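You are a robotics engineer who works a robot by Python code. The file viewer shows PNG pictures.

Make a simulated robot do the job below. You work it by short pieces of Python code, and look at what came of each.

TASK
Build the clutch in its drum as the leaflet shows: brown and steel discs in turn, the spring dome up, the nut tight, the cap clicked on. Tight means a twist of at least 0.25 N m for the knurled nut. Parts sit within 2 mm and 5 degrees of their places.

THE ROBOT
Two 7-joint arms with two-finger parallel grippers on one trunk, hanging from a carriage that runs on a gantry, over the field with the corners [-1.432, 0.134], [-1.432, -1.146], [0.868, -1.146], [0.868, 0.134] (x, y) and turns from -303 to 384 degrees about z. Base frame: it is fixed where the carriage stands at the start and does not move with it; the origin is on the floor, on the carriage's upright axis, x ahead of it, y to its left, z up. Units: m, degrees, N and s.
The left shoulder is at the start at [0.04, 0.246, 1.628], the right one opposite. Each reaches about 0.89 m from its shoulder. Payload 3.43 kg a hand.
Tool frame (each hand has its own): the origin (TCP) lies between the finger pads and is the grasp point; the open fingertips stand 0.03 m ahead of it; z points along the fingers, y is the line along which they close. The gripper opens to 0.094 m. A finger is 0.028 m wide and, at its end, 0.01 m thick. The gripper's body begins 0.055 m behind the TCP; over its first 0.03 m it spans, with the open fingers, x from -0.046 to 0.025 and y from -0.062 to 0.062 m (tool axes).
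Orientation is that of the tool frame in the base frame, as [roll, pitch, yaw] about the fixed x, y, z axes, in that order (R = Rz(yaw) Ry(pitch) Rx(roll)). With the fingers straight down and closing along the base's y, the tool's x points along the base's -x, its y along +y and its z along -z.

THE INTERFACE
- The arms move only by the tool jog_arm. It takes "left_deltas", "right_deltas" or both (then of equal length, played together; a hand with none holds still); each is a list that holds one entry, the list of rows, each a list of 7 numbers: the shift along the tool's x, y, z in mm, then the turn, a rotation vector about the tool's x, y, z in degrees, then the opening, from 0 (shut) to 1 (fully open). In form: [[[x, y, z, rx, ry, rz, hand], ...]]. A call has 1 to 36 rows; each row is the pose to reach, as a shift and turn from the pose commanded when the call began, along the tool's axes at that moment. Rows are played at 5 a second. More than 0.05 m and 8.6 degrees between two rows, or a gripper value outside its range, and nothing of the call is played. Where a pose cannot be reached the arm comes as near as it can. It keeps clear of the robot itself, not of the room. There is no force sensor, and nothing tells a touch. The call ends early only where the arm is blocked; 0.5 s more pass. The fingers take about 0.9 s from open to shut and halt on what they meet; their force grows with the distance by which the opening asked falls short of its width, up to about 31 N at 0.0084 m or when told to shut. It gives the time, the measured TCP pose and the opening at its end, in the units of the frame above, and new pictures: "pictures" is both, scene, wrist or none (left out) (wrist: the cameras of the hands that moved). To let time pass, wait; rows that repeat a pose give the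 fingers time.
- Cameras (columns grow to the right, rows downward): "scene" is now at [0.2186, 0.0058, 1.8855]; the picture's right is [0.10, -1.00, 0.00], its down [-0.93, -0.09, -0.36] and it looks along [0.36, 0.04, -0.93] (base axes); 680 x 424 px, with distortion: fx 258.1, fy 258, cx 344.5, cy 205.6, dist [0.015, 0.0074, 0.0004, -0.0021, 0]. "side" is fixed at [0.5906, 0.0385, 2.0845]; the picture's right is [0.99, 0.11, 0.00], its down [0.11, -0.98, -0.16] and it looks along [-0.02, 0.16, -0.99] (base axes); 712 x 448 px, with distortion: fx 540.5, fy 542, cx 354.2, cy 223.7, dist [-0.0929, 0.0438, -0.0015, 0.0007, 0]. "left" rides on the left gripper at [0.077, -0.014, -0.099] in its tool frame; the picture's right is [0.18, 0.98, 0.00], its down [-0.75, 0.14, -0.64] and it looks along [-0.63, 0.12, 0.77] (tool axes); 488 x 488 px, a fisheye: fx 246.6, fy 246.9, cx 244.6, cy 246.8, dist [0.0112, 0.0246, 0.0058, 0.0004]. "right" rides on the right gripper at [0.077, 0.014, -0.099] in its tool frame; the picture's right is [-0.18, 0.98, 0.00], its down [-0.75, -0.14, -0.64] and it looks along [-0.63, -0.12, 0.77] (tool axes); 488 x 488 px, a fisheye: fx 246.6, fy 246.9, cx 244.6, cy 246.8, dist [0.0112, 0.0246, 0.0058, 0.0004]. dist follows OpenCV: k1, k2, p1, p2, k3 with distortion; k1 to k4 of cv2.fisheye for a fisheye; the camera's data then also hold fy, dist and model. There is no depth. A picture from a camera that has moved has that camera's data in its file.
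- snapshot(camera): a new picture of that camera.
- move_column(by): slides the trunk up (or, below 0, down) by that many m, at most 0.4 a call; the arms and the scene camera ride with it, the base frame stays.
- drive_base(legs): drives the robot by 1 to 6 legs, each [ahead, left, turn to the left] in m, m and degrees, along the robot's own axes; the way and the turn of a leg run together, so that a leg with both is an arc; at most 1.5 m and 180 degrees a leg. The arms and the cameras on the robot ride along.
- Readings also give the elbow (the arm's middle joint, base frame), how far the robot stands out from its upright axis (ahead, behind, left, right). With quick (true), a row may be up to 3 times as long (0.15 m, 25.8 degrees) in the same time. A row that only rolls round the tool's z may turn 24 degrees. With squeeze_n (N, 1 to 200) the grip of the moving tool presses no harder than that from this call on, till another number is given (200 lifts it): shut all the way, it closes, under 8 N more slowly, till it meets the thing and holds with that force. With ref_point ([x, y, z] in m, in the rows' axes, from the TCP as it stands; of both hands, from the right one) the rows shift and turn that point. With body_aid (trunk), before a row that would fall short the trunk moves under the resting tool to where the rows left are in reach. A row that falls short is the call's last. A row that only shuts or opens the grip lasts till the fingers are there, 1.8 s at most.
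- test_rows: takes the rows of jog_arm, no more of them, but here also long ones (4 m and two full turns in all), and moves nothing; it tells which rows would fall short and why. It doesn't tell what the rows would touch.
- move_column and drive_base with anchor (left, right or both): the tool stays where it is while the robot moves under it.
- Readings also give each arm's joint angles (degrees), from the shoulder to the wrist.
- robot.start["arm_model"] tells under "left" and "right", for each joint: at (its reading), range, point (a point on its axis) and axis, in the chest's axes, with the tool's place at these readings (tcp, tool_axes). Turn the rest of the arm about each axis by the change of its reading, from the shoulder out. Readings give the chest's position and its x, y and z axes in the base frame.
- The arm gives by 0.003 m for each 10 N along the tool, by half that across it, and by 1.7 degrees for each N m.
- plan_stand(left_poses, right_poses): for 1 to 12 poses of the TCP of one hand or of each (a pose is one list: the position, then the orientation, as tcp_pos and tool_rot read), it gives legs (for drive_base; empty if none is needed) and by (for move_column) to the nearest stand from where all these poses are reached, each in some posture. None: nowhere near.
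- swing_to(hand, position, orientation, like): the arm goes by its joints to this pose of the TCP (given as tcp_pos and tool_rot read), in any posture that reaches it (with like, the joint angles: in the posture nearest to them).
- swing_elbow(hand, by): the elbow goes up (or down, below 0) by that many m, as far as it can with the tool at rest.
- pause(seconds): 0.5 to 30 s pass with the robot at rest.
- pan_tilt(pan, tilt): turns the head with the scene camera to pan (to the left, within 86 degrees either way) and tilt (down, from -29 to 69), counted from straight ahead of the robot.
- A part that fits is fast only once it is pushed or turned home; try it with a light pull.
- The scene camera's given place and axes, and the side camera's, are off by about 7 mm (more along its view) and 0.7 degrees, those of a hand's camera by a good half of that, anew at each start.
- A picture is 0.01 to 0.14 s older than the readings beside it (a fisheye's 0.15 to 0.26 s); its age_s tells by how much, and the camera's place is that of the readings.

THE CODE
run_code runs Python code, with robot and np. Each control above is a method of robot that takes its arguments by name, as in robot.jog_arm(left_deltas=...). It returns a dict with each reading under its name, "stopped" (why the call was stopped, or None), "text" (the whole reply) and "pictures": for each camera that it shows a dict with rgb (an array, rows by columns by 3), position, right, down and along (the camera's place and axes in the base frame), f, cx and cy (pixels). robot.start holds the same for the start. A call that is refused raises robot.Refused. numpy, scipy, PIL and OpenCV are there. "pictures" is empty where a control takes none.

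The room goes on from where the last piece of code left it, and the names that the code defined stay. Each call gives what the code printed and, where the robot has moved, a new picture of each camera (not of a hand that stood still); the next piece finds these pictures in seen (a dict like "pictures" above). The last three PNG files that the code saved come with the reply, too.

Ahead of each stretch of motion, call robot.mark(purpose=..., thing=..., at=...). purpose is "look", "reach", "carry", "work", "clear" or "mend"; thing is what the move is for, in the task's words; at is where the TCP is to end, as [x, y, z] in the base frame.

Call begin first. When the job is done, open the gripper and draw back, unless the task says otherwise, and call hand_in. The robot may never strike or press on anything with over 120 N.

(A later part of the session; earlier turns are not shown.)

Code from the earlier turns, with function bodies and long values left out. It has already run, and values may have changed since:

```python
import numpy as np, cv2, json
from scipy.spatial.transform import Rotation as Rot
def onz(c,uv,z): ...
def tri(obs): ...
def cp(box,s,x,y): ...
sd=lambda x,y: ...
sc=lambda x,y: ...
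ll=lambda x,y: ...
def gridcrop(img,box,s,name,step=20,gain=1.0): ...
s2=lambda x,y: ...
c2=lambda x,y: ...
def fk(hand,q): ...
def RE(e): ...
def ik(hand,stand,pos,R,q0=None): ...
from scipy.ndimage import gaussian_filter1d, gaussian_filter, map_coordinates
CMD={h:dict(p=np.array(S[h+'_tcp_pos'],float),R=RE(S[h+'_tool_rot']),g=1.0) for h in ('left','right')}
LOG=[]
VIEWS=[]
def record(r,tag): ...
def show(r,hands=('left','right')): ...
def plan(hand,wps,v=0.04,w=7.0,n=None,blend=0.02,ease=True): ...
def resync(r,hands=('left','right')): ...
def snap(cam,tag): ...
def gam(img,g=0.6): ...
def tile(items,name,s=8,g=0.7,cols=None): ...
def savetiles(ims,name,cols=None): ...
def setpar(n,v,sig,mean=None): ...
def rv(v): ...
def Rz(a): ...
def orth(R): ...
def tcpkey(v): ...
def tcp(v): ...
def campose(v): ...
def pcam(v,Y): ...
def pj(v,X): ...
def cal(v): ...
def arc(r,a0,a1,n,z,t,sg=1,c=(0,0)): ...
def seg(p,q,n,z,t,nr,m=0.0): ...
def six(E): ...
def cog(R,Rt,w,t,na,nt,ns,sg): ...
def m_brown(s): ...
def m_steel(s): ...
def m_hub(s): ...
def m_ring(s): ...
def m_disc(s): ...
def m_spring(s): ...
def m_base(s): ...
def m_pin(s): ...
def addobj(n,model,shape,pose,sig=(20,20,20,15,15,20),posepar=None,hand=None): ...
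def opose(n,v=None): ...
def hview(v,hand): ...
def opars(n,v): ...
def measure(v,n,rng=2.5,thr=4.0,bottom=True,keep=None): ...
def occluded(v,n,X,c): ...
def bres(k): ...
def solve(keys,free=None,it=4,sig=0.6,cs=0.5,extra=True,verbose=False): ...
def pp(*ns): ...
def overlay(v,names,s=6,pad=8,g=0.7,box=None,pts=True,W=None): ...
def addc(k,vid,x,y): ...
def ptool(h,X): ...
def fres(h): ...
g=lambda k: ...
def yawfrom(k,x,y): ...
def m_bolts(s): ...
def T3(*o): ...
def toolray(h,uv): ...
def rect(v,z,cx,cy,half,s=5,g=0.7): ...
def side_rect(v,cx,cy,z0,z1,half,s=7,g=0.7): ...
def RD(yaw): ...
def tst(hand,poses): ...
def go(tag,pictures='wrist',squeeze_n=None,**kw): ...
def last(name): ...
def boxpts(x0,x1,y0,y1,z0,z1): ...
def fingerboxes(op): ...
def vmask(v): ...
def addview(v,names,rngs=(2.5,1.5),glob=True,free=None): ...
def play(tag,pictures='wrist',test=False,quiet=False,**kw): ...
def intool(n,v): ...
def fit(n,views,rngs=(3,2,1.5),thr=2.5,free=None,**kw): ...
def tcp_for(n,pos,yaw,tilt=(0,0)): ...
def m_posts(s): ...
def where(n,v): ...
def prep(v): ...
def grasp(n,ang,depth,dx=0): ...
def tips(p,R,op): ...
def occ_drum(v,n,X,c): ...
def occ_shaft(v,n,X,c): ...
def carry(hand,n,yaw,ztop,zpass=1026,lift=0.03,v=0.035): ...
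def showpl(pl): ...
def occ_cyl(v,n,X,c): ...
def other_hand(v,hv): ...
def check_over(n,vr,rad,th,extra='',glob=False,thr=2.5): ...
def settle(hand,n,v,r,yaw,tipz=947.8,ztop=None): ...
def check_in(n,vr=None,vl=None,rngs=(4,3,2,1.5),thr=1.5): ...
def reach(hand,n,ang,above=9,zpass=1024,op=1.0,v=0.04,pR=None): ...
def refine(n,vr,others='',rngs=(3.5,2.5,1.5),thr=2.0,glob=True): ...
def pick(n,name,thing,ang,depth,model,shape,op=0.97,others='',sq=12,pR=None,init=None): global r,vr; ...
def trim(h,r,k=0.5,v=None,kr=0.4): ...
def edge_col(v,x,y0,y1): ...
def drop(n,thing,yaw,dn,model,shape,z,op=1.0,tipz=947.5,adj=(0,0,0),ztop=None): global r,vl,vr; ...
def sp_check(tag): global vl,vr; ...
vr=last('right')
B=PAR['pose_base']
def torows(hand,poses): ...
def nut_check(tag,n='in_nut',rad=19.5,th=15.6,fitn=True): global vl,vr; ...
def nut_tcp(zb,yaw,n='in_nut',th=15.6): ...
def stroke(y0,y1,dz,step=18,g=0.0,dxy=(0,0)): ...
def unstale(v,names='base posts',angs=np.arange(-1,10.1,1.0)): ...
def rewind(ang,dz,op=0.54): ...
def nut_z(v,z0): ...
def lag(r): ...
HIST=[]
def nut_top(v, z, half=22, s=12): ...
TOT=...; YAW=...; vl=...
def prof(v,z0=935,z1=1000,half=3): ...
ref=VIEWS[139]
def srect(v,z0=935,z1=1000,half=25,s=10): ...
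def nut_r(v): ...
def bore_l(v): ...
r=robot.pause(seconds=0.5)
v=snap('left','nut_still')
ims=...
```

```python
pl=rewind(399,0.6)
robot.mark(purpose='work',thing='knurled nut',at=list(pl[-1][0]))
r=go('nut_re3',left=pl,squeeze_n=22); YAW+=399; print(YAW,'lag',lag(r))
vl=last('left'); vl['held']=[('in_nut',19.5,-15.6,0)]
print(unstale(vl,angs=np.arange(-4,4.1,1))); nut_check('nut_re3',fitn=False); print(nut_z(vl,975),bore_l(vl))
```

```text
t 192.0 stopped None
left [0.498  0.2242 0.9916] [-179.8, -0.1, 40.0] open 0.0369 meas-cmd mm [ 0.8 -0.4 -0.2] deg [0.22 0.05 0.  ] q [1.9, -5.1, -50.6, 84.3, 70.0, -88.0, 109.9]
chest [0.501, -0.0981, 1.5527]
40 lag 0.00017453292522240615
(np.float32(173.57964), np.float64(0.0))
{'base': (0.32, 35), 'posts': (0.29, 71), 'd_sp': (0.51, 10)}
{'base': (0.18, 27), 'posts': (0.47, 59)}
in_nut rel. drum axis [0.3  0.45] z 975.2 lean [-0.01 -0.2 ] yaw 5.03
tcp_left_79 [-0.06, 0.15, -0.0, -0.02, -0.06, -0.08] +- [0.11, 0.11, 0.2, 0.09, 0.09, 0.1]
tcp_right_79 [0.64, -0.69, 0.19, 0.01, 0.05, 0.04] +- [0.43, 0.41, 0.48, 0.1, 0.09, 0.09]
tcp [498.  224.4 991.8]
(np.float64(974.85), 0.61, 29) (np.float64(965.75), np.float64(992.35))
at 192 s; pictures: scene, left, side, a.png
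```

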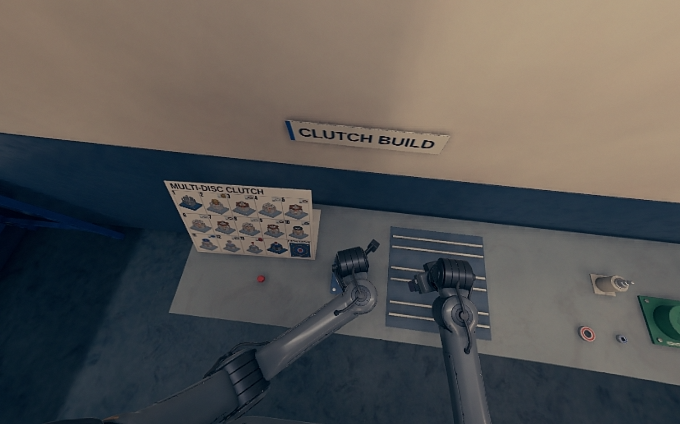

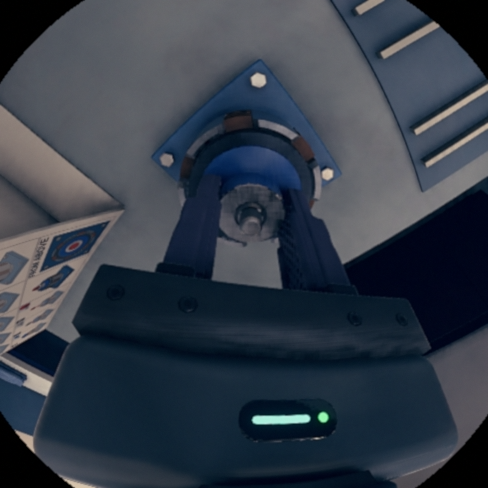

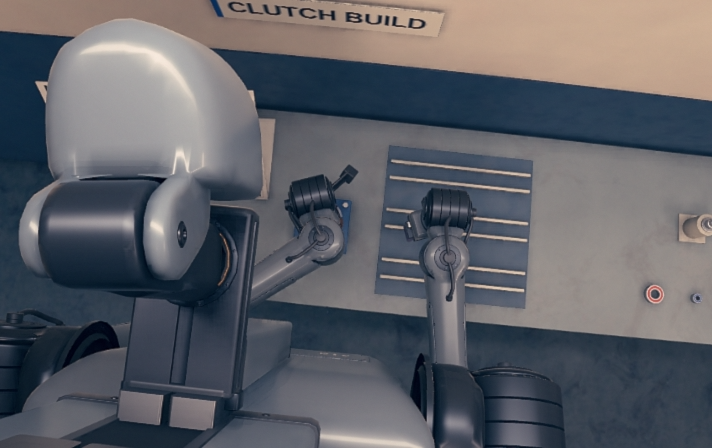

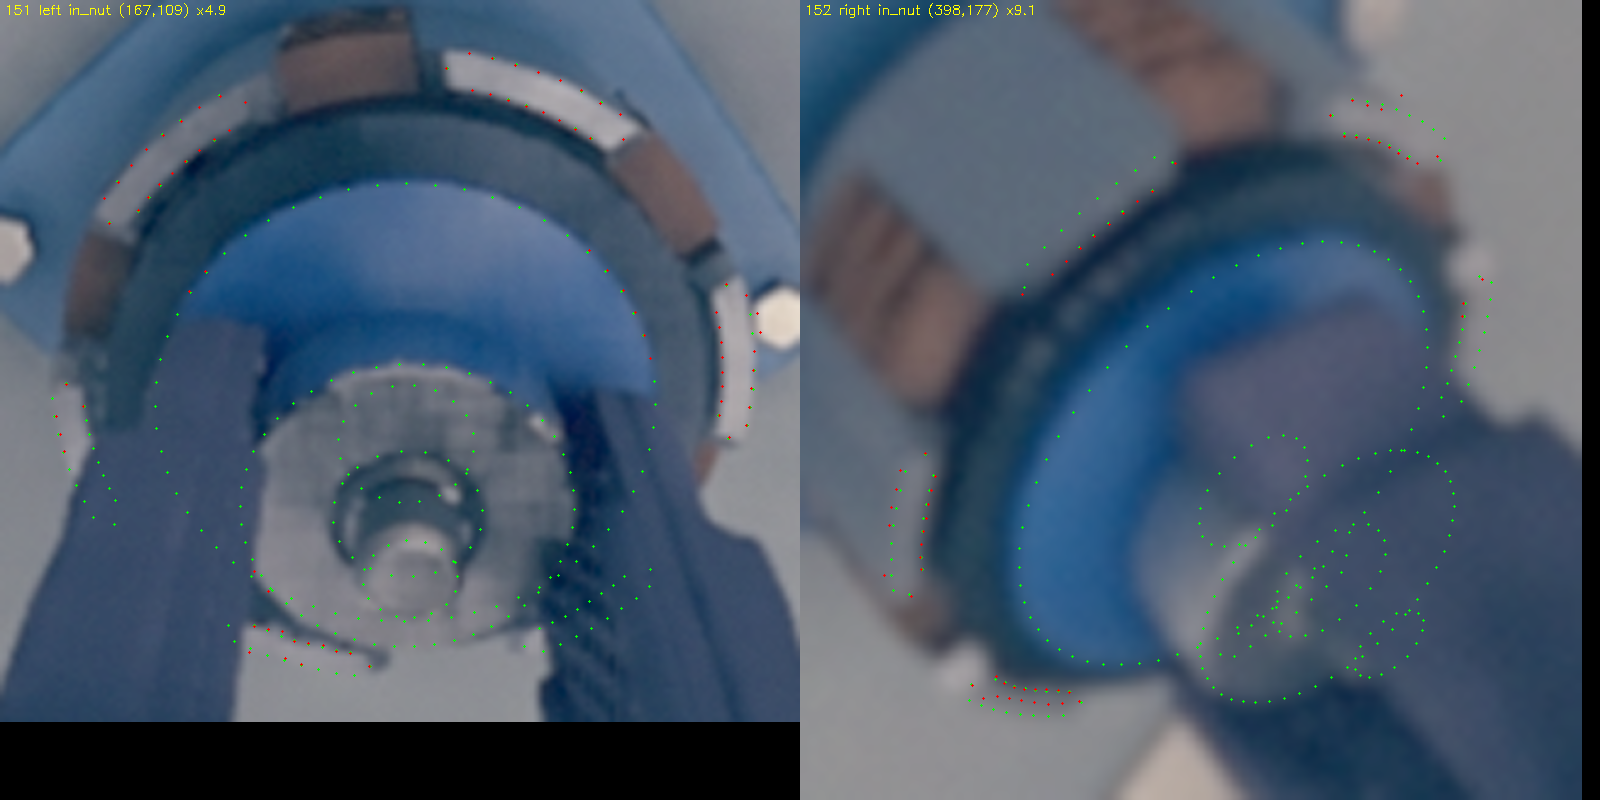

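```python
robot.mark(purpose='work',thing='knurled nut',at=list(CMD['left']['p']-[0,0,0.001]))
for d in (80,80,80):
    pl=stroke(YAW,YAW-d,-d*1.5/360,step=20)
    r=go('nut_t6',left=pl); YAW-=d; TOT+=d
    HIST.append((TOT,lag(r))); print('total',TOT,'lag %.2f'%lag(r))
    vl=last('left'); vl['held']=[('in_nut',19.5,-15.6,0)]; print(unstale(vl)); nut_check('nut_t6',fitn=False); print(nut_z(vl,974.5))
    if lag(r)>0.45: break
```

```text
t 193.5 stopped None
left [0.4987 0.223  0.9911] [-179.9, -0.3, -39.8] open 0.0369 meas-cmd mm [ 1.5 -1.8 -0.4] deg [-0.12 -0.29  0.2 ] q [-0.9, 0.6, -47.3, 91.0, 32.7, -89.8, 64.0]
chest [0.501, -0.0982, 1.5526]
total 1265 lag 0.20
(np.float32(117.17647), np.float64(2.0))
{'base': (0.31, 33), 'posts': (0.23, 67), 'd_sp': (0.52, 11)}
{'base': (0.28, 27), 'posts': (0.48, 56)}
in_nut rel. drum axis [ 0.39 -0.19] z 974.6 lean [-0.2   0.01] yaw -13.04
tcp_left_80 [-0.39, 0.76, -0.13, 0.1, 0.1, 1.66] +- [0.11, 0.11, 0.2, 0.09, 0.09, 0.11]
tcp_right_80 [0.4, -0.65, 0.03, 0.02, 0.05, 0.04] +- [0.44, 0.41, 0.49, 0.1, 0.09, 0.09]
tcp [498.  224.  991.2]
(np.float64(974.47), 0.57, 29)
t 194.9 stopped None
left [0.4975 0.2241 0.9904] [-179.9, -0.1, -119.9] open 0.0369 meas-cmd mm [ 0.2 -0.7 -0.8] deg [-0.14 -0.04  0.1 ] q [-2.0, 1.6, -40.0, 92.5, -5.0, -90.0, 14.3]
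chest [0.5006, -0.0984, 1.5527]
total 1345 lag 0.10
(np.float32(143.77579), np.float64(6.0))
{'base': (0.28, 26), 'posts': (0.23, 73), 'd_sp': (0.52, 12)}
{'base': (0.23, 27), 'posts': (0.47, 69)}
in_nut rel. drum axis [-0.09 -0.43] z 974.3 lean [-0.07  0.03] yaw -28.55
tcp_left_81 [0.34, 0.01, 0.64, 0.1, -0.03, 6.25] +- [0.11, 0.11, 0.19, 0.09, 0.1, 0.12]
tcp_right_81 [0.86, -0.52, 0.29, 0.01, 0.08, 0.05] +- [0.42, 0.41, 0.48, 0.1, 0.09, 0.09]
tcp [497.7 223.8 990.9]
(np.float64(974.61), 0.66, 27)
t 196.2 stopped None
left [0.4974 0.2246 0.99  ] [-179.9, -0.1, 160.1] open 0.0369 meas-cmd mm [ 0.  -0.1 -0.8] deg [-0.06  0.13  0.1 ] q [0.5, 0.1, -33.4, 89.4, -42.8, -89.7, -34.5]
chest [0.5009, -0.0983, 1.5527]
total 1425 lag 0.10
(np.float32(139.36731), np.float64(6.0))
{'base': (0.24, 24), 'posts': (0.23, 73), 'd_sp': (0.42, 11)}
{'base': (0.22, 27), 'posts': (0.45, 64)}
in_nut rel. drum axis [-0.48 -0.02] z 974.1 lean [0.12 0.04] yaw 11.4
tcp_left_82 [0.24, -0.3, 0.54, 0.03, -0.0, 6.19] +- [0.11, 0.12, 0.19, 0.1, 0.09, 0.12]
tcp_right_82 [0.38, -0.68, 0.33, 0.01, 0.09, 0.05] +- [0.43, 0.41, 0.48, 0.1, 0.09, 0.09]
tcp [497.4 224.1 990.7]
(np.float64(974.28), 0.49, 29)
at 196 s; pictures: scene, left, side, a.png
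```

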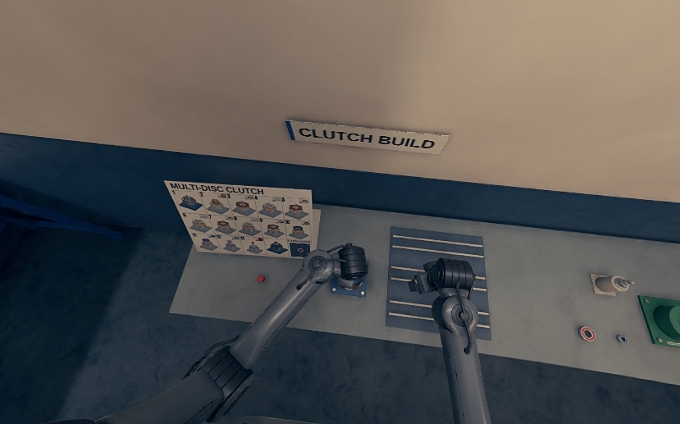

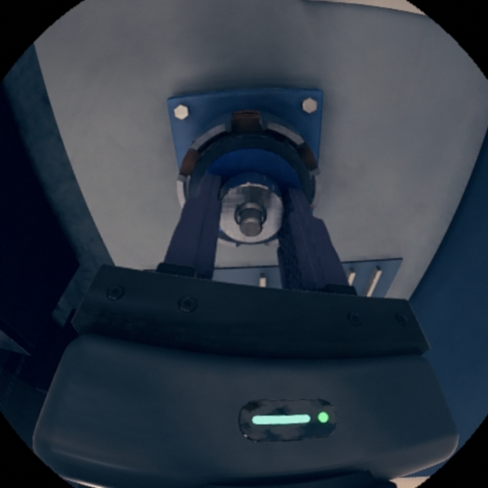

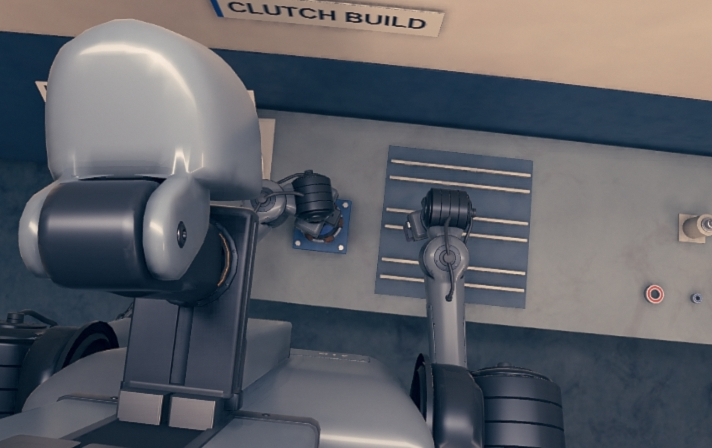

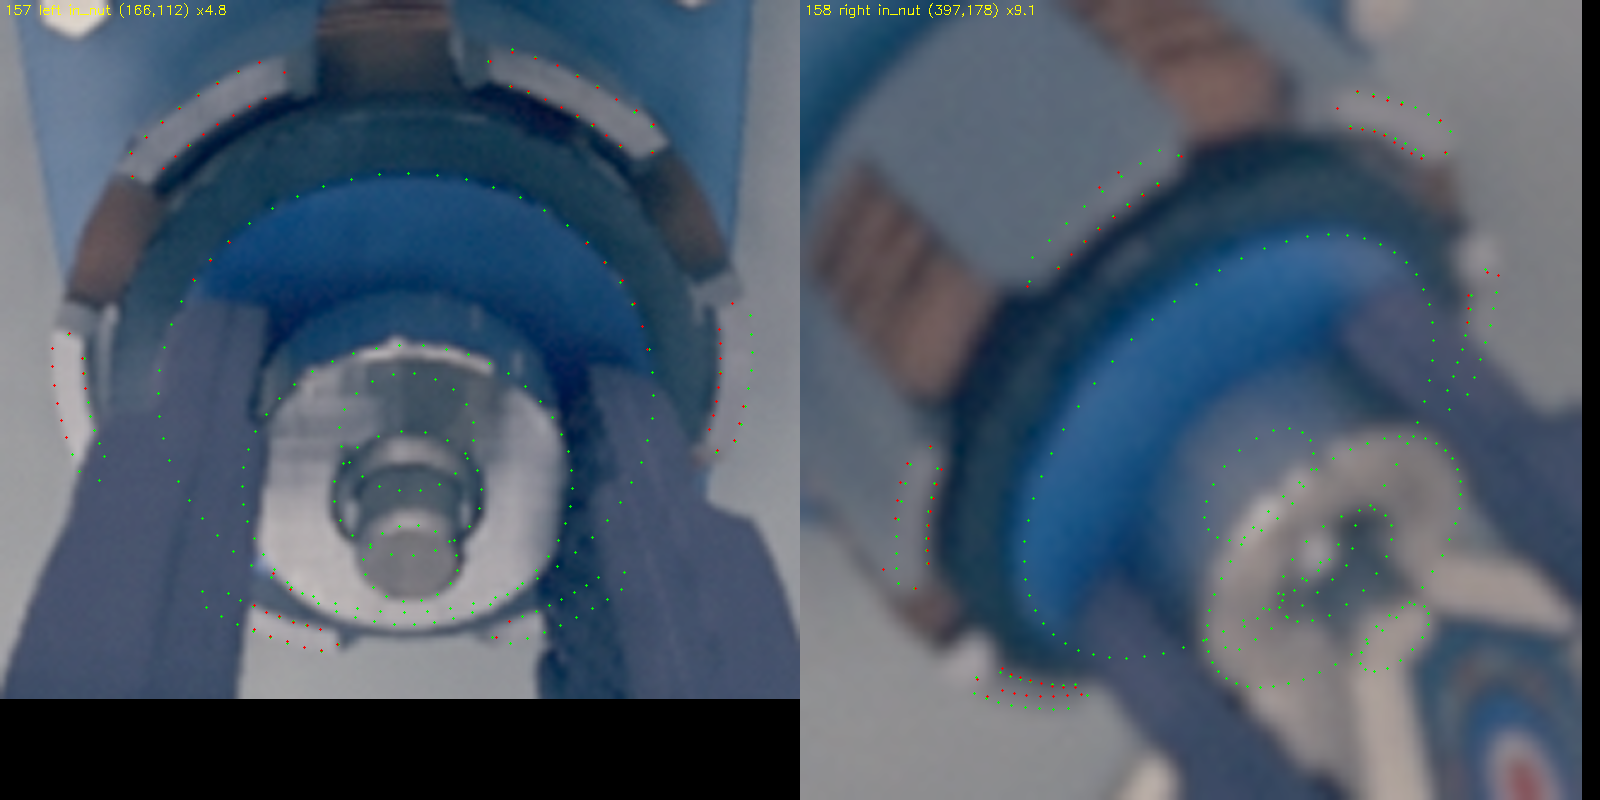

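```python
robot.mark(purpose='work',thing='knurled nut',at=list(CMD['left']['p']-[0,0,0.0007]))
for d in (80,80):
    pl=stroke(YAW,YAW-d,-d*1.5/360,step=20)
    r=go('nut_t7',left=pl); YAW-=d; TOT+=d
    HIST.append((TOT,lag(r))); print('total',TOT,'lag %.2f'%lag(r))
    vl=last('left'); vl['held']=[('in_nut',19.5,-15.6,0)]; print(unstale(vl)); nut_check('nut_t7',fitn=False); print(nut_z(vl,974.))
    if lag(r)>0.45: break
print(nut_r(vr))
```

```text
t 197.7 stopped None
left [0.4973 0.2247 0.9902] [180.0, -0.1, 80.4] open 0.0373 meas-cmd mm [ 0.1  0.1 -0.3] deg [ 0.1  -0.02  0.4 ] q [5.2, -0.8, -32.2, 84.4, -68.0, -87.8, -90.3]
chest [0.5008, -0.0979, 1.5523]
total 1505 lag 0.40
(np.float32(134.4898), np.float64(0.0))
{'base': (0.3, 25), 'posts': (0.24, 62), 'd_sp': (0.7, 11)}
{'base': (0.26, 27), 'posts': (0.46, 73)}
in_nut rel. drum axis [0.01 0.84] z 973.4 lean [-0.07 -0.12] yaw -14.47
tcp_left_83 [0.47, 0.01, -0.29, 0.02, -0.05, 0.02] +- [0.11, 0.11, 0.23, 0.09, 0.1, 0.13]
tcp_right_83 [0.81, -0.72, 0.28, 0.02, 0.08, 0.04] +- [0.42, 0.41, 0.48, 0.1, 0.09, 0.09]
tcp [497.7 224.8 990. ]
(np.float64(973.79), 0.62, 27)
t 199.2 stopped None
left [0.4987 0.224  0.9892] [179.8, 0.0, 0.3] open 0.0376 meas-cmd mm [ 1.5 -0.7 -1. ] deg [-0.2 -0.   0.3] q [9.4, -0.6, -34.5, 80.9, -80.0, -85.1, -156.5]
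chest [0.5009, -0.0984, 1.552]
total 1585 lag 0.30
(np.float32(150.9528), np.float64(2.0))
{'base': (0.33, 27), 'posts': (0.24, 74), 'd_sp': (0.57, 11)}
{'base': (0.2, 27), 'posts': (0.51, 57)}
in_nut rel. drum axis [0.48 0.24] z 972.8 lean [-0.03  0.13] yaw 27.13
tcp_left_84 [-0.32, 0.27, 0.09, 0.07, -0.03, 1.72] +- [0.1, 0.11, 0.19, 0.1, 0.09, 0.12]
tcp_right_84 [0.77, -0.38, 0.33, 0.03, 0.08, 0.02] +- [0.45, 0.42, 0.49, 0.1, 0.09, 0.09]
tcp [498.1 224.4 989.4]
(np.float64(973.82), 0.55, 25)
[np.float64(962.96), np.float64(946.65), np.float64(962.79), np.float64(947.85)]
at 199 s; pictures: scene, left, side, a.png
```

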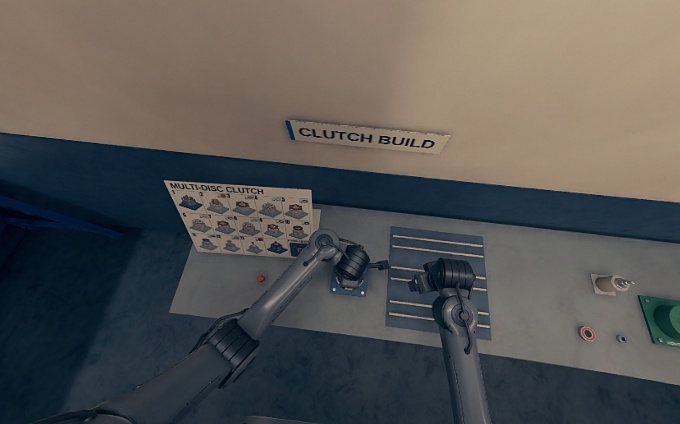

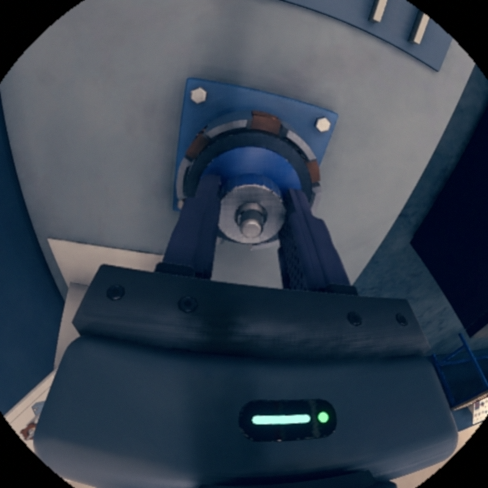

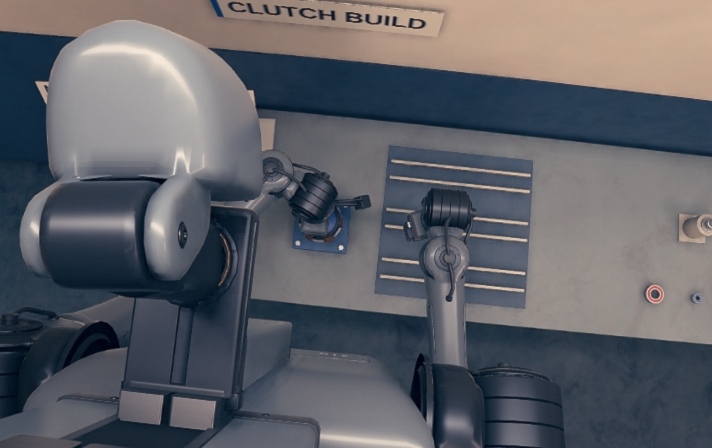

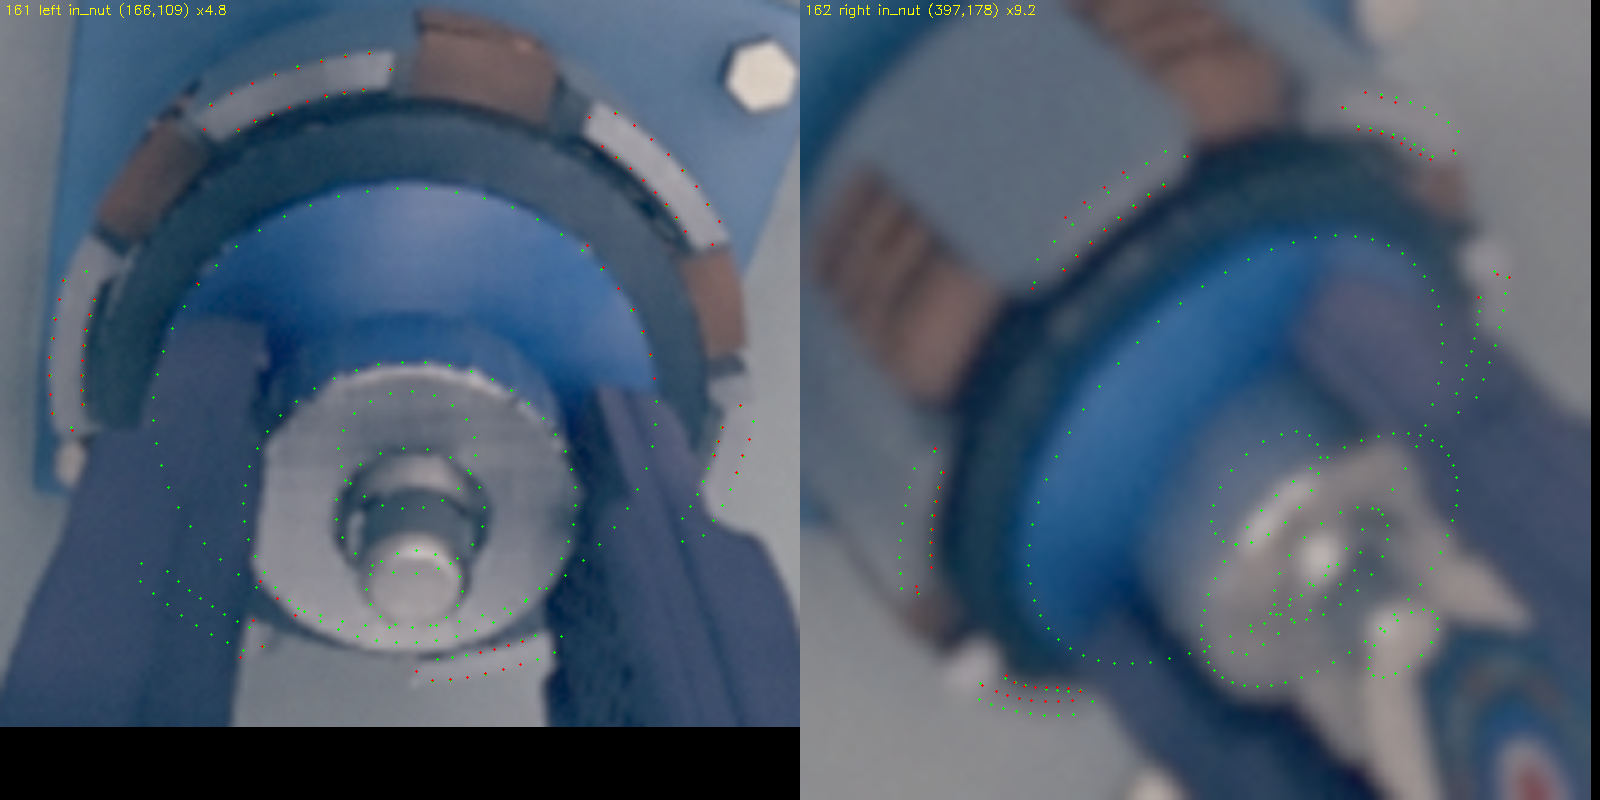

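```python
robot.mark(purpose='work',thing='knurled nut',at=list(CMD['left']['p']))
c=CMD['left']['p'].copy(); Rc=CMD['left']['R'].copy()
pl=[(c,Rc,0.0),(c,Rz(-1.5)@Rc,0.0),(c,Rz(-3.0)@Rc,0.0)]
r=go('nut_tq',left=pl,squeeze_n=200); YAW-=3; TOT+=3
HIST.append((TOT,lag(r))); print('total',TOT,'lag %.2f'%lag(r))
vl=last('left'); vl['held']=[('in_nut',19.5,-15.6,0)]; print(unstale(vl,angs=np.arange(-1,3.1,1))); nut_check('nut_tq',fitn=False); print(nut_z(vl,974.))
ims=[cv2.resize(gam(VIEWS[i]['rgb'][160:255,205:300],0.55),None,fx=9,fy=9,interpolation=cv2.INTER_CUBIC) for i in (161,vl['id'])]
savetiles(ims,'b.png')
```

```text
t 200.0 stopped None
left [0.499  0.2239 0.9891] [-180.0, 0.0, -2.4] open 0.0369 meas-cmd mm [ 1.8 -0.8 -1.1] deg [ 0.  -0.   0.6] q [10.1, -0.2, -35.5, 80.7, -80.7, -84.3, -157.4]
chest [0.5009, -0.0983, 1.552]
total 1588 lag 0.60
(np.float32(91.83226), np.float64(2.0))
{'base': (0.23, 27), 'posts': (0.28, 75), 'd_sp': (0.61, 10)}
{'base': (0.25, 27), 'posts': (0.52, 54)}
in_nut rel. drum axis [0.44 0.21] z 972.9 lean [ 0.1  -0.04] yaw 23.99
tcp_left_85 [-0.92, 0.19, 0.42, 0.04, 0.1, 1.28] +- [0.1, 0.11, 0.19, 0.1, 0.09, 0.12]
tcp_right_85 [0.73, -0.57, 0.24, 0.02, 0.08, 0.03] +- [0.46, 0.42, 0.49, 0.1, 0.1, 0.09]
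tcp [498.1 224.3 989.5]
(np.float64(973.78), 0.67, 30)
at 200 s; pictures: scene, side, a.png, b.png
```

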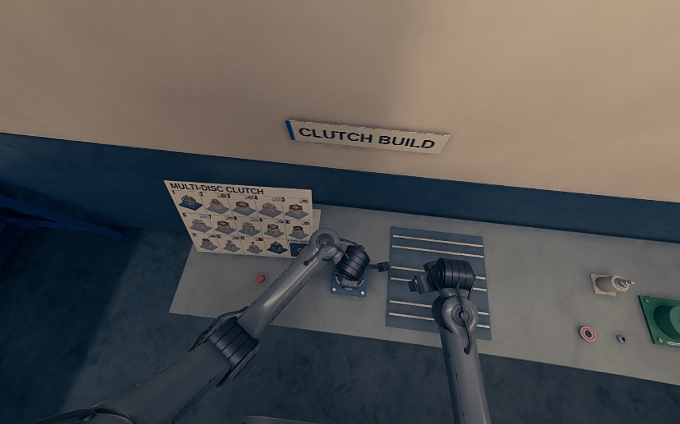

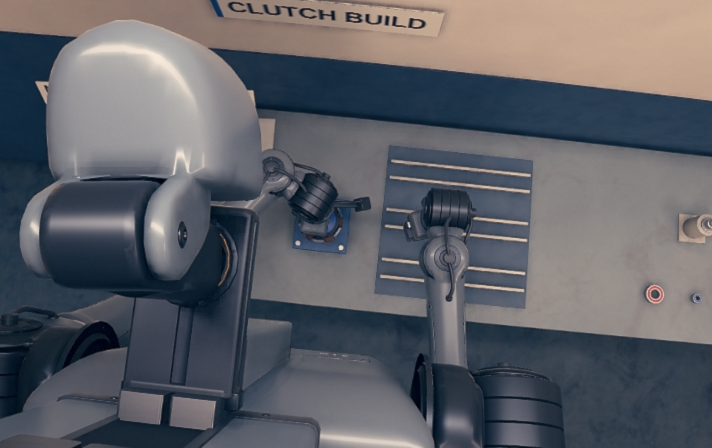

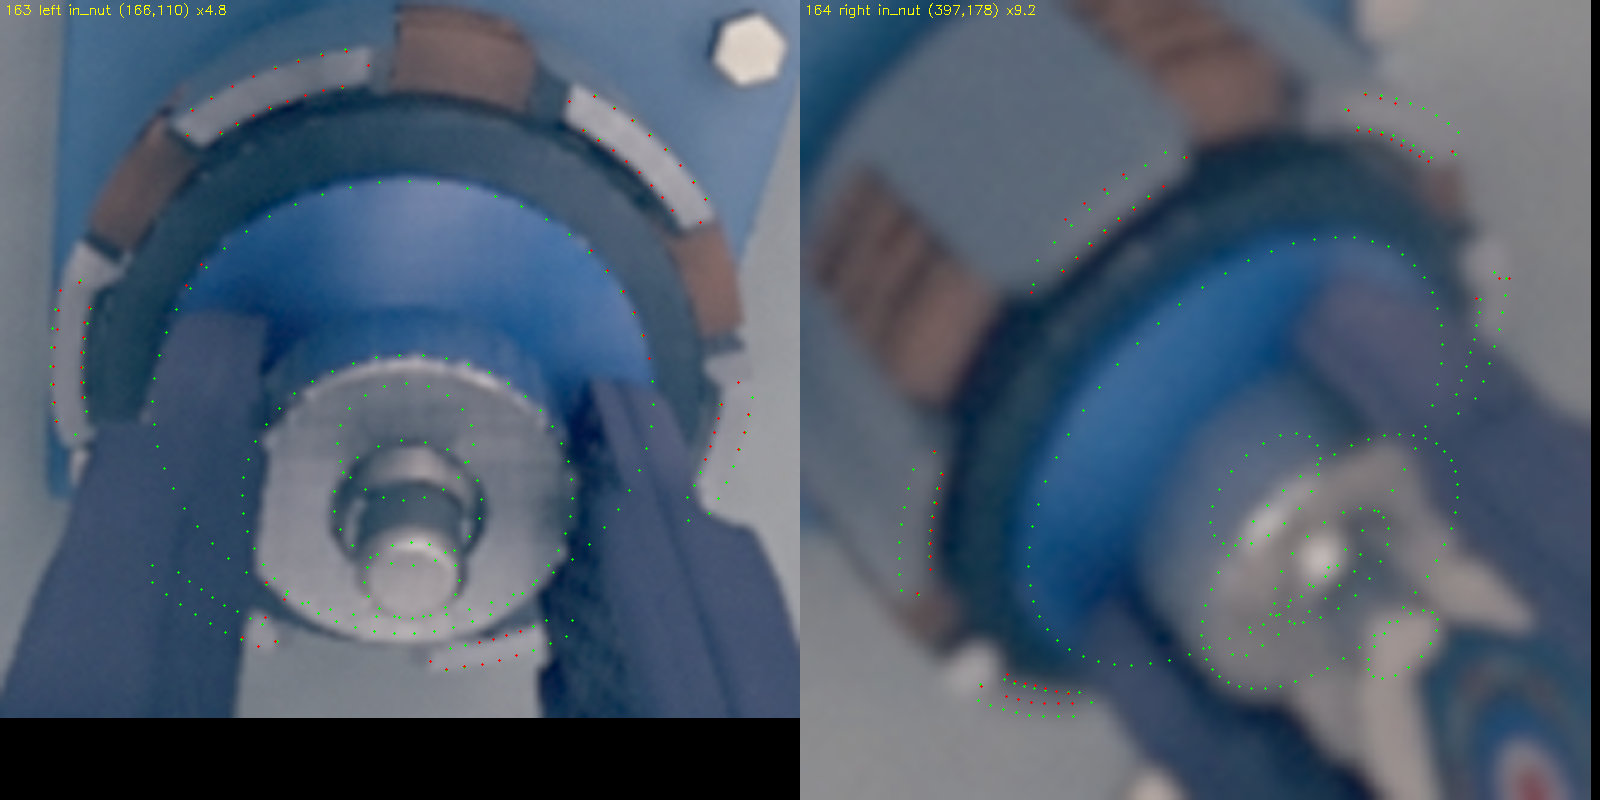

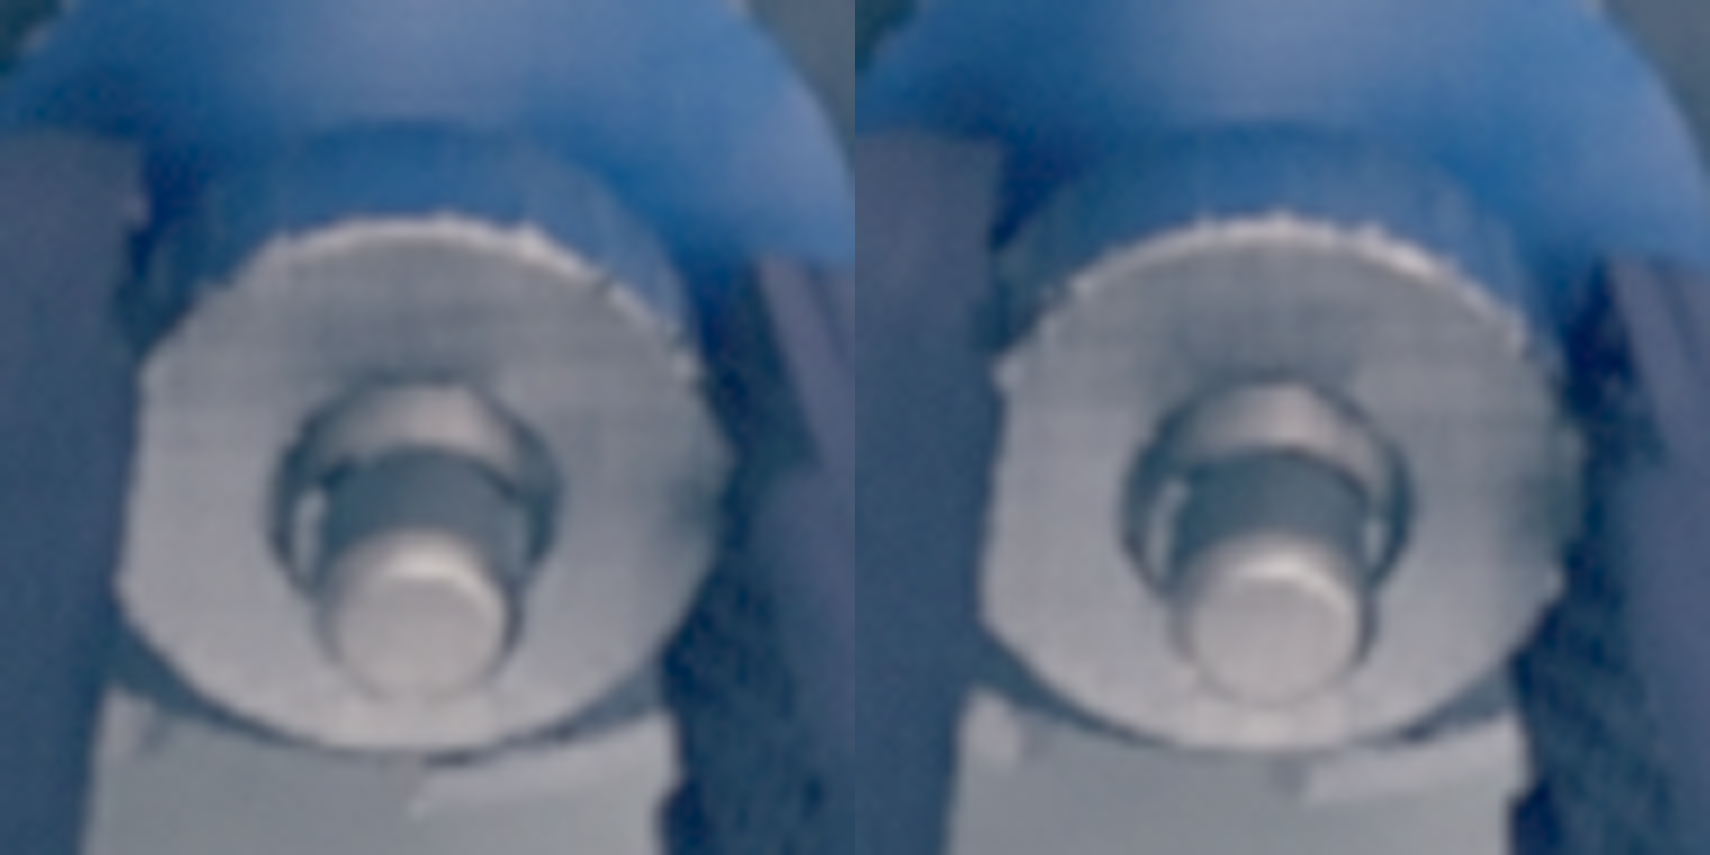

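```python
r=robot.pause(seconds=0.5); record(r,'pause'); show(r,('left',)); print('lag',lag(r))
v=snap('left','nut_still2'); prep(v); v['held']=[('in_nut',19.5,-15.6,0)]; print(unstale(v,angs=np.arange(-1,1.1,1))); nut_check('nut_still2',fitn=False); print(nut_z(vl,974), nut_r(vr))
def camyaw(v):
    R=tcp(v)[1]; c=LOG[v['log']]['cmd']['left']['R']; return Rot.from_matrix(R@c.T).as_rotvec(degrees=True)[2]
for i in (120,122,124,127,136,140,149,151,159,vl['id']): print(i,VIEWS[i]['tag'],round(camyaw(VIEWS[i]),2))
ims=[cv2.resize(gam(VIEWS[i]['rgb'][160:255,205:300],0.55),None,fx=9,fy=9,interpolation=cv2.INTER_CUBIC) for i in (163,vl['id'])]
savetiles(ims,'b.png')
```

```text
t 200.5 stopped None
left [0.499  0.2239 0.9891] [180.0, 0.0, -2.5] open 0.0367 meas-cmd mm [ 1.8 -0.8 -1.1] deg [0.  0.  0.5] q [10.1, -0.2, -35.5, 80.7, -80.8, -84.2, -157.5]
chest [0.5008, -0.0983, 1.5521]
lag 0.5000000000000062
(np.float32(136.46912), np.float64(0.0))
{'base': (0.26, 25), 'posts': (0.31, 76), 'd_sp': (0.5, 11)}
{'base': (0.23, 27), 'posts': (0.51, 55)}
in_nut rel. drum axis [0.72 0.15] z 972.8 lean [ 0.08 -0.03] yaw 22.54
tcp_left_86 [-0.56, 0.27, 0.3, 0.03, 0.08, -0.07] +- [0.11, 0.11, 0.2, 0.1, 0.09, 0.12]
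tcp_right_86 [0.78, -0.63, 0.2, 0.01, 0.07, 0.04] +- [0.45, 0.42, 0.49, 0.1, 0.1, 0.09]
tcp [498.4 224.3 989.4]
(np.float64(973.83), 0.66, 30) [np.float64(962.79), np.float64(946.45), np.float64(962.89), np.float64(947.55)]
120 nut_over 0.05
122 nut_pin 0.01
124 nut_on -0.02
127 nut_down 0.09
136 nut_re1 0.28
140 nut_re2 0.12
149 nut_still -0.05
151 nut_re3 -0.08
159 nut_t7 0.42
165 nut_still2 0.43
at 201 s; pictures: scene, side, a.png, b.png
```

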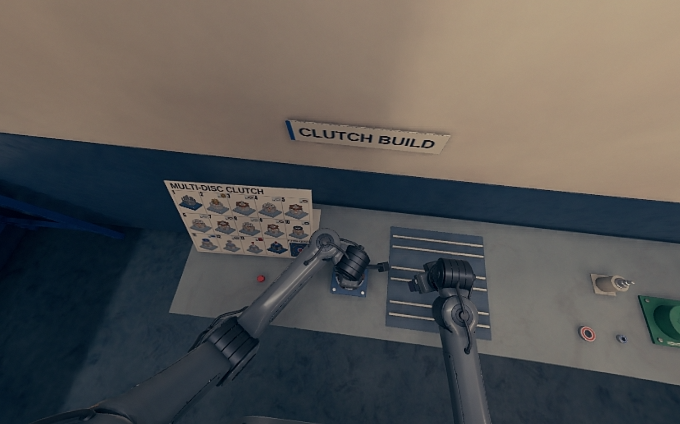

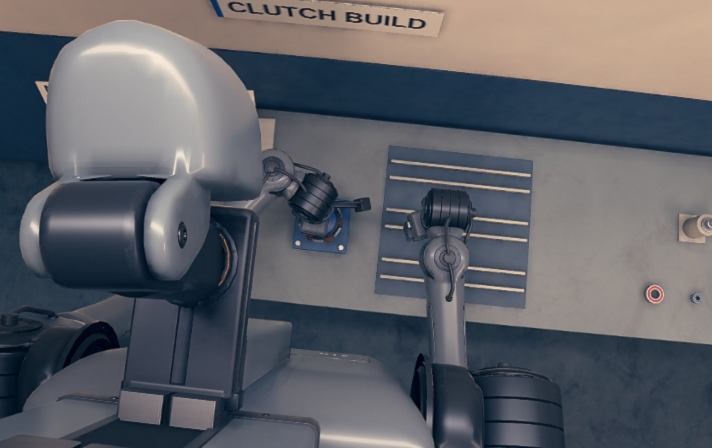

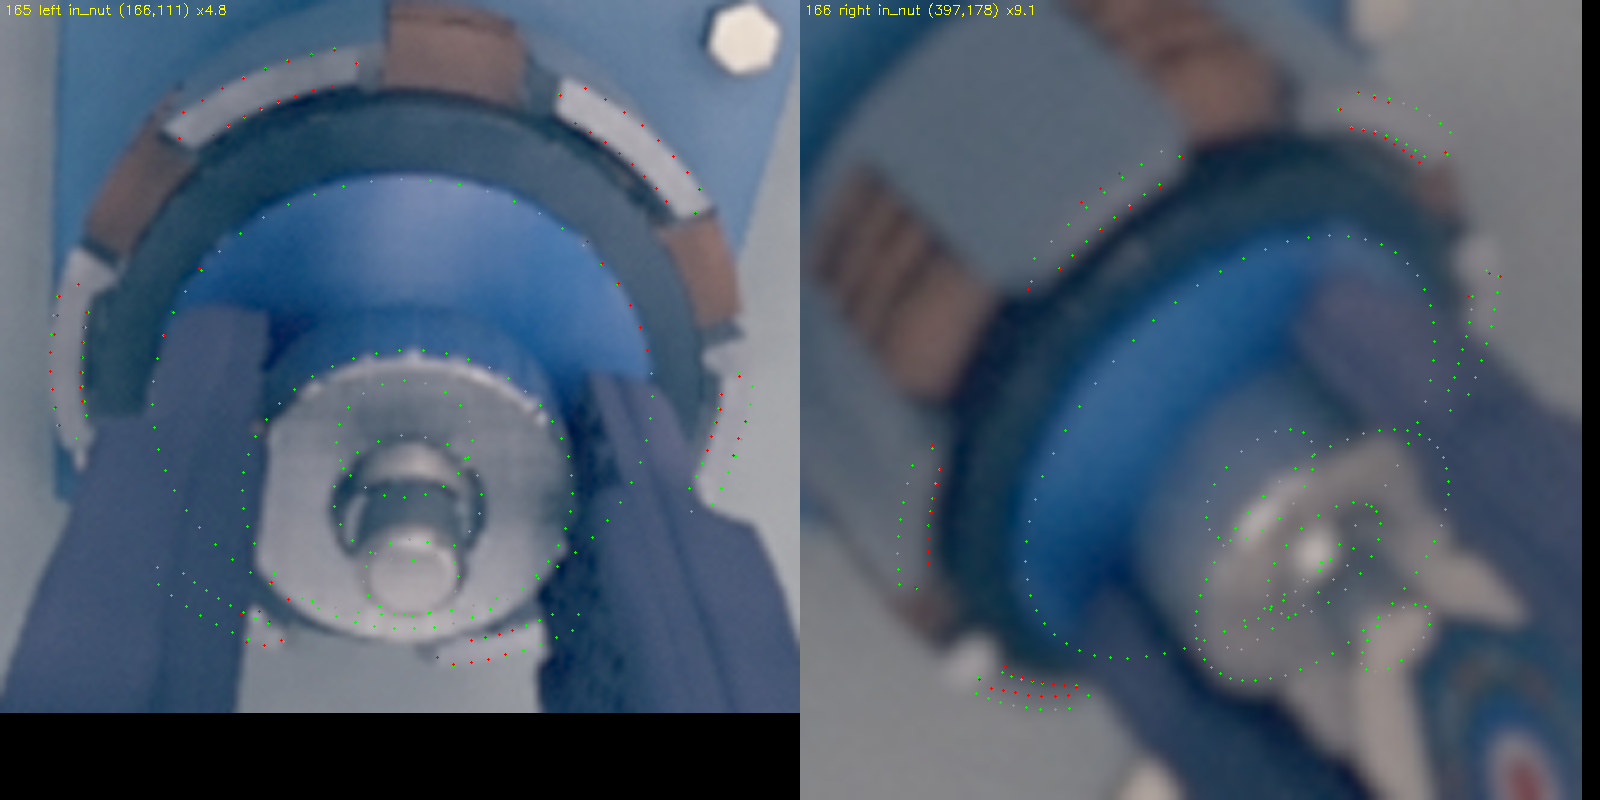

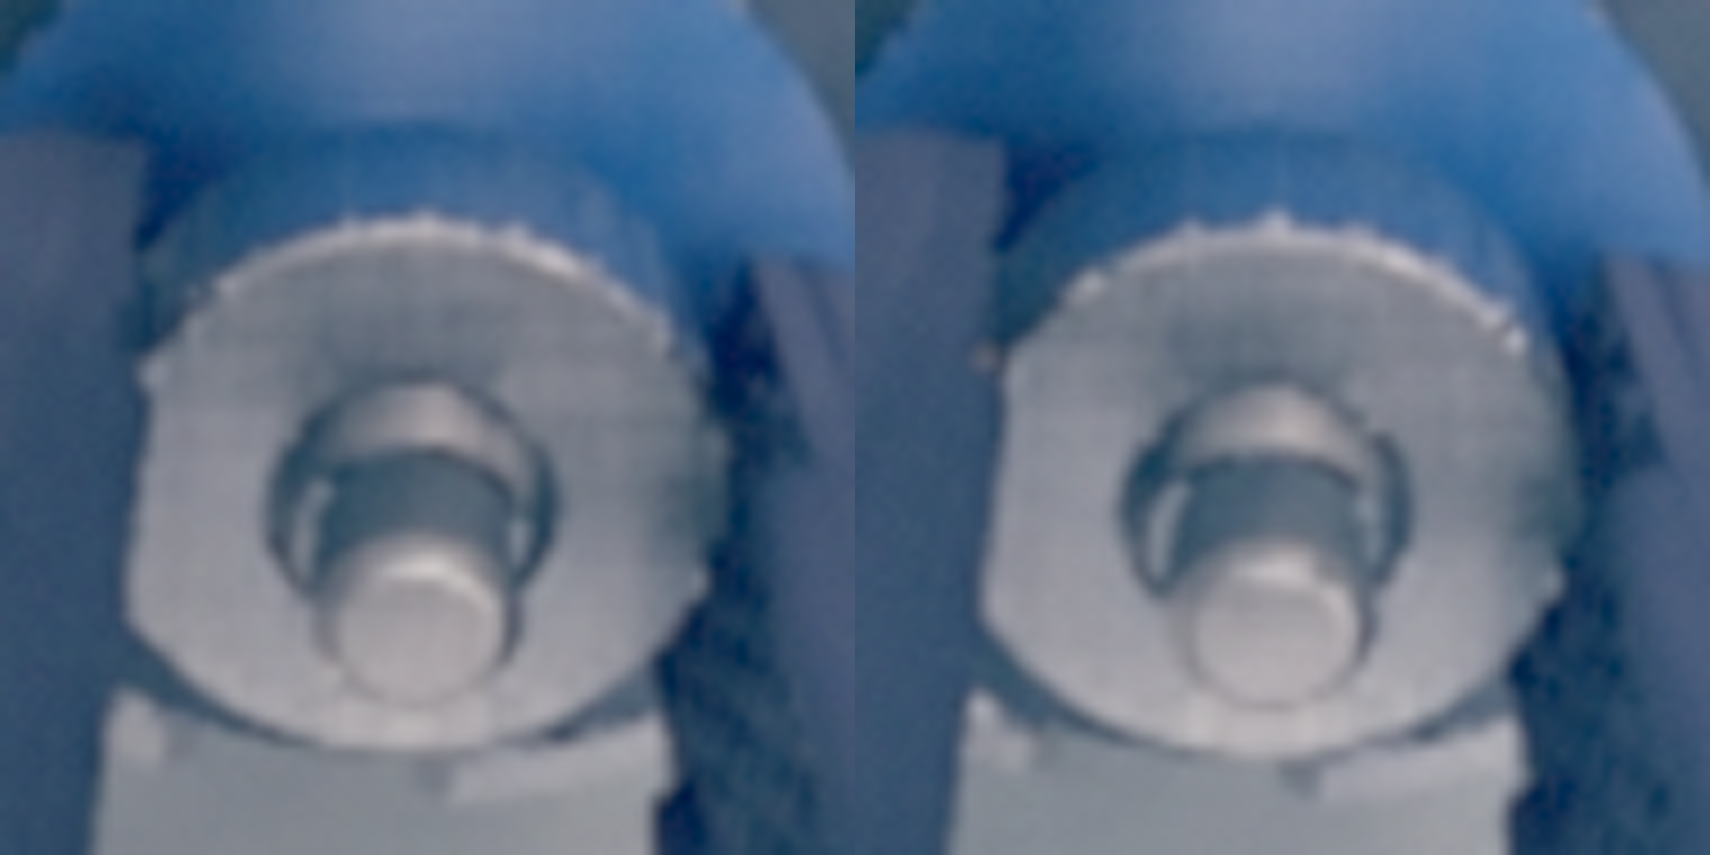

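```python
c=CMD['left']['p'].copy(); Rc=CMD['left']['R'].copy()
pl=[(c,Rz(-a)@Rc,0.0) for a in (5,10,13,13)]
r=go('nut_tq2',left=pl,squeeze_n=200); YAW-=13; TOT+=13
HIST.append((TOT,lag(r))); print('total',TOT,'lag %.2f'%lag(r))
vl=last('left'); vl['held']=[('in_nut',19.5,-15.6,0)]; print(unstale(vl,angs=np.arange(-1,4.1,1))); nut_check('nut_tq2',fitn=False); print(nut_z(vl,974.),camyaw(vl))
ims=[cv2.resize(gam(VIEWS[i]['rgb'][160:255,205:300],0.55),None,fx=9,fy=9,interpolation=cv2.INTER_CUBIC) for i in (165,vl['id'])]
savetiles(ims,'b.png')
```

```text
t 201.4 stopped None
left [0.4979 0.2242 0.9885] [179.9, 0.0, -14.8] open 0.0366 meas-cmd mm [ 0.7 -0.5 -1.7] deg [-0.1   0.03  1.2 ] q [12.3, 1.0, -38.4, 79.8, -83.0, -81.5, -165.1]
chest [0.4991, -0.0988, 1.5518]
total 1601 lag 1.20
(np.float32(121.80884), np.float64(2.0))
{'base': (0.27, 24), 'posts': (0.28, 68), 'd_sp': (0.57, 14)}
{'base': (0.24, 27), 'posts': (0.5, 61)}
in_nut rel. drum axis [-0.31  0.27] z 972.6 lean [0.08 0.02] yaw 12.6
tcp_left_87 [-0.54, 0.27, 0.44, 0.08, 0.06, 2.29] +- [0.11, 0.11, 0.2, 0.1, 0.09, 0.12]
tcp_right_87 [0.71, -0.62, 0.09, 0.0, 0.06, 0.05] +- [0.44, 0.42, 0.49, 0.1, 0.09, 0.09]
tcp [497.4 224.4 989.2]
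(np.float64(973.56), 0.59, 28) 3.4949904676736896
at 201 s; pictures: scene, left, side, a.png, b.png
```

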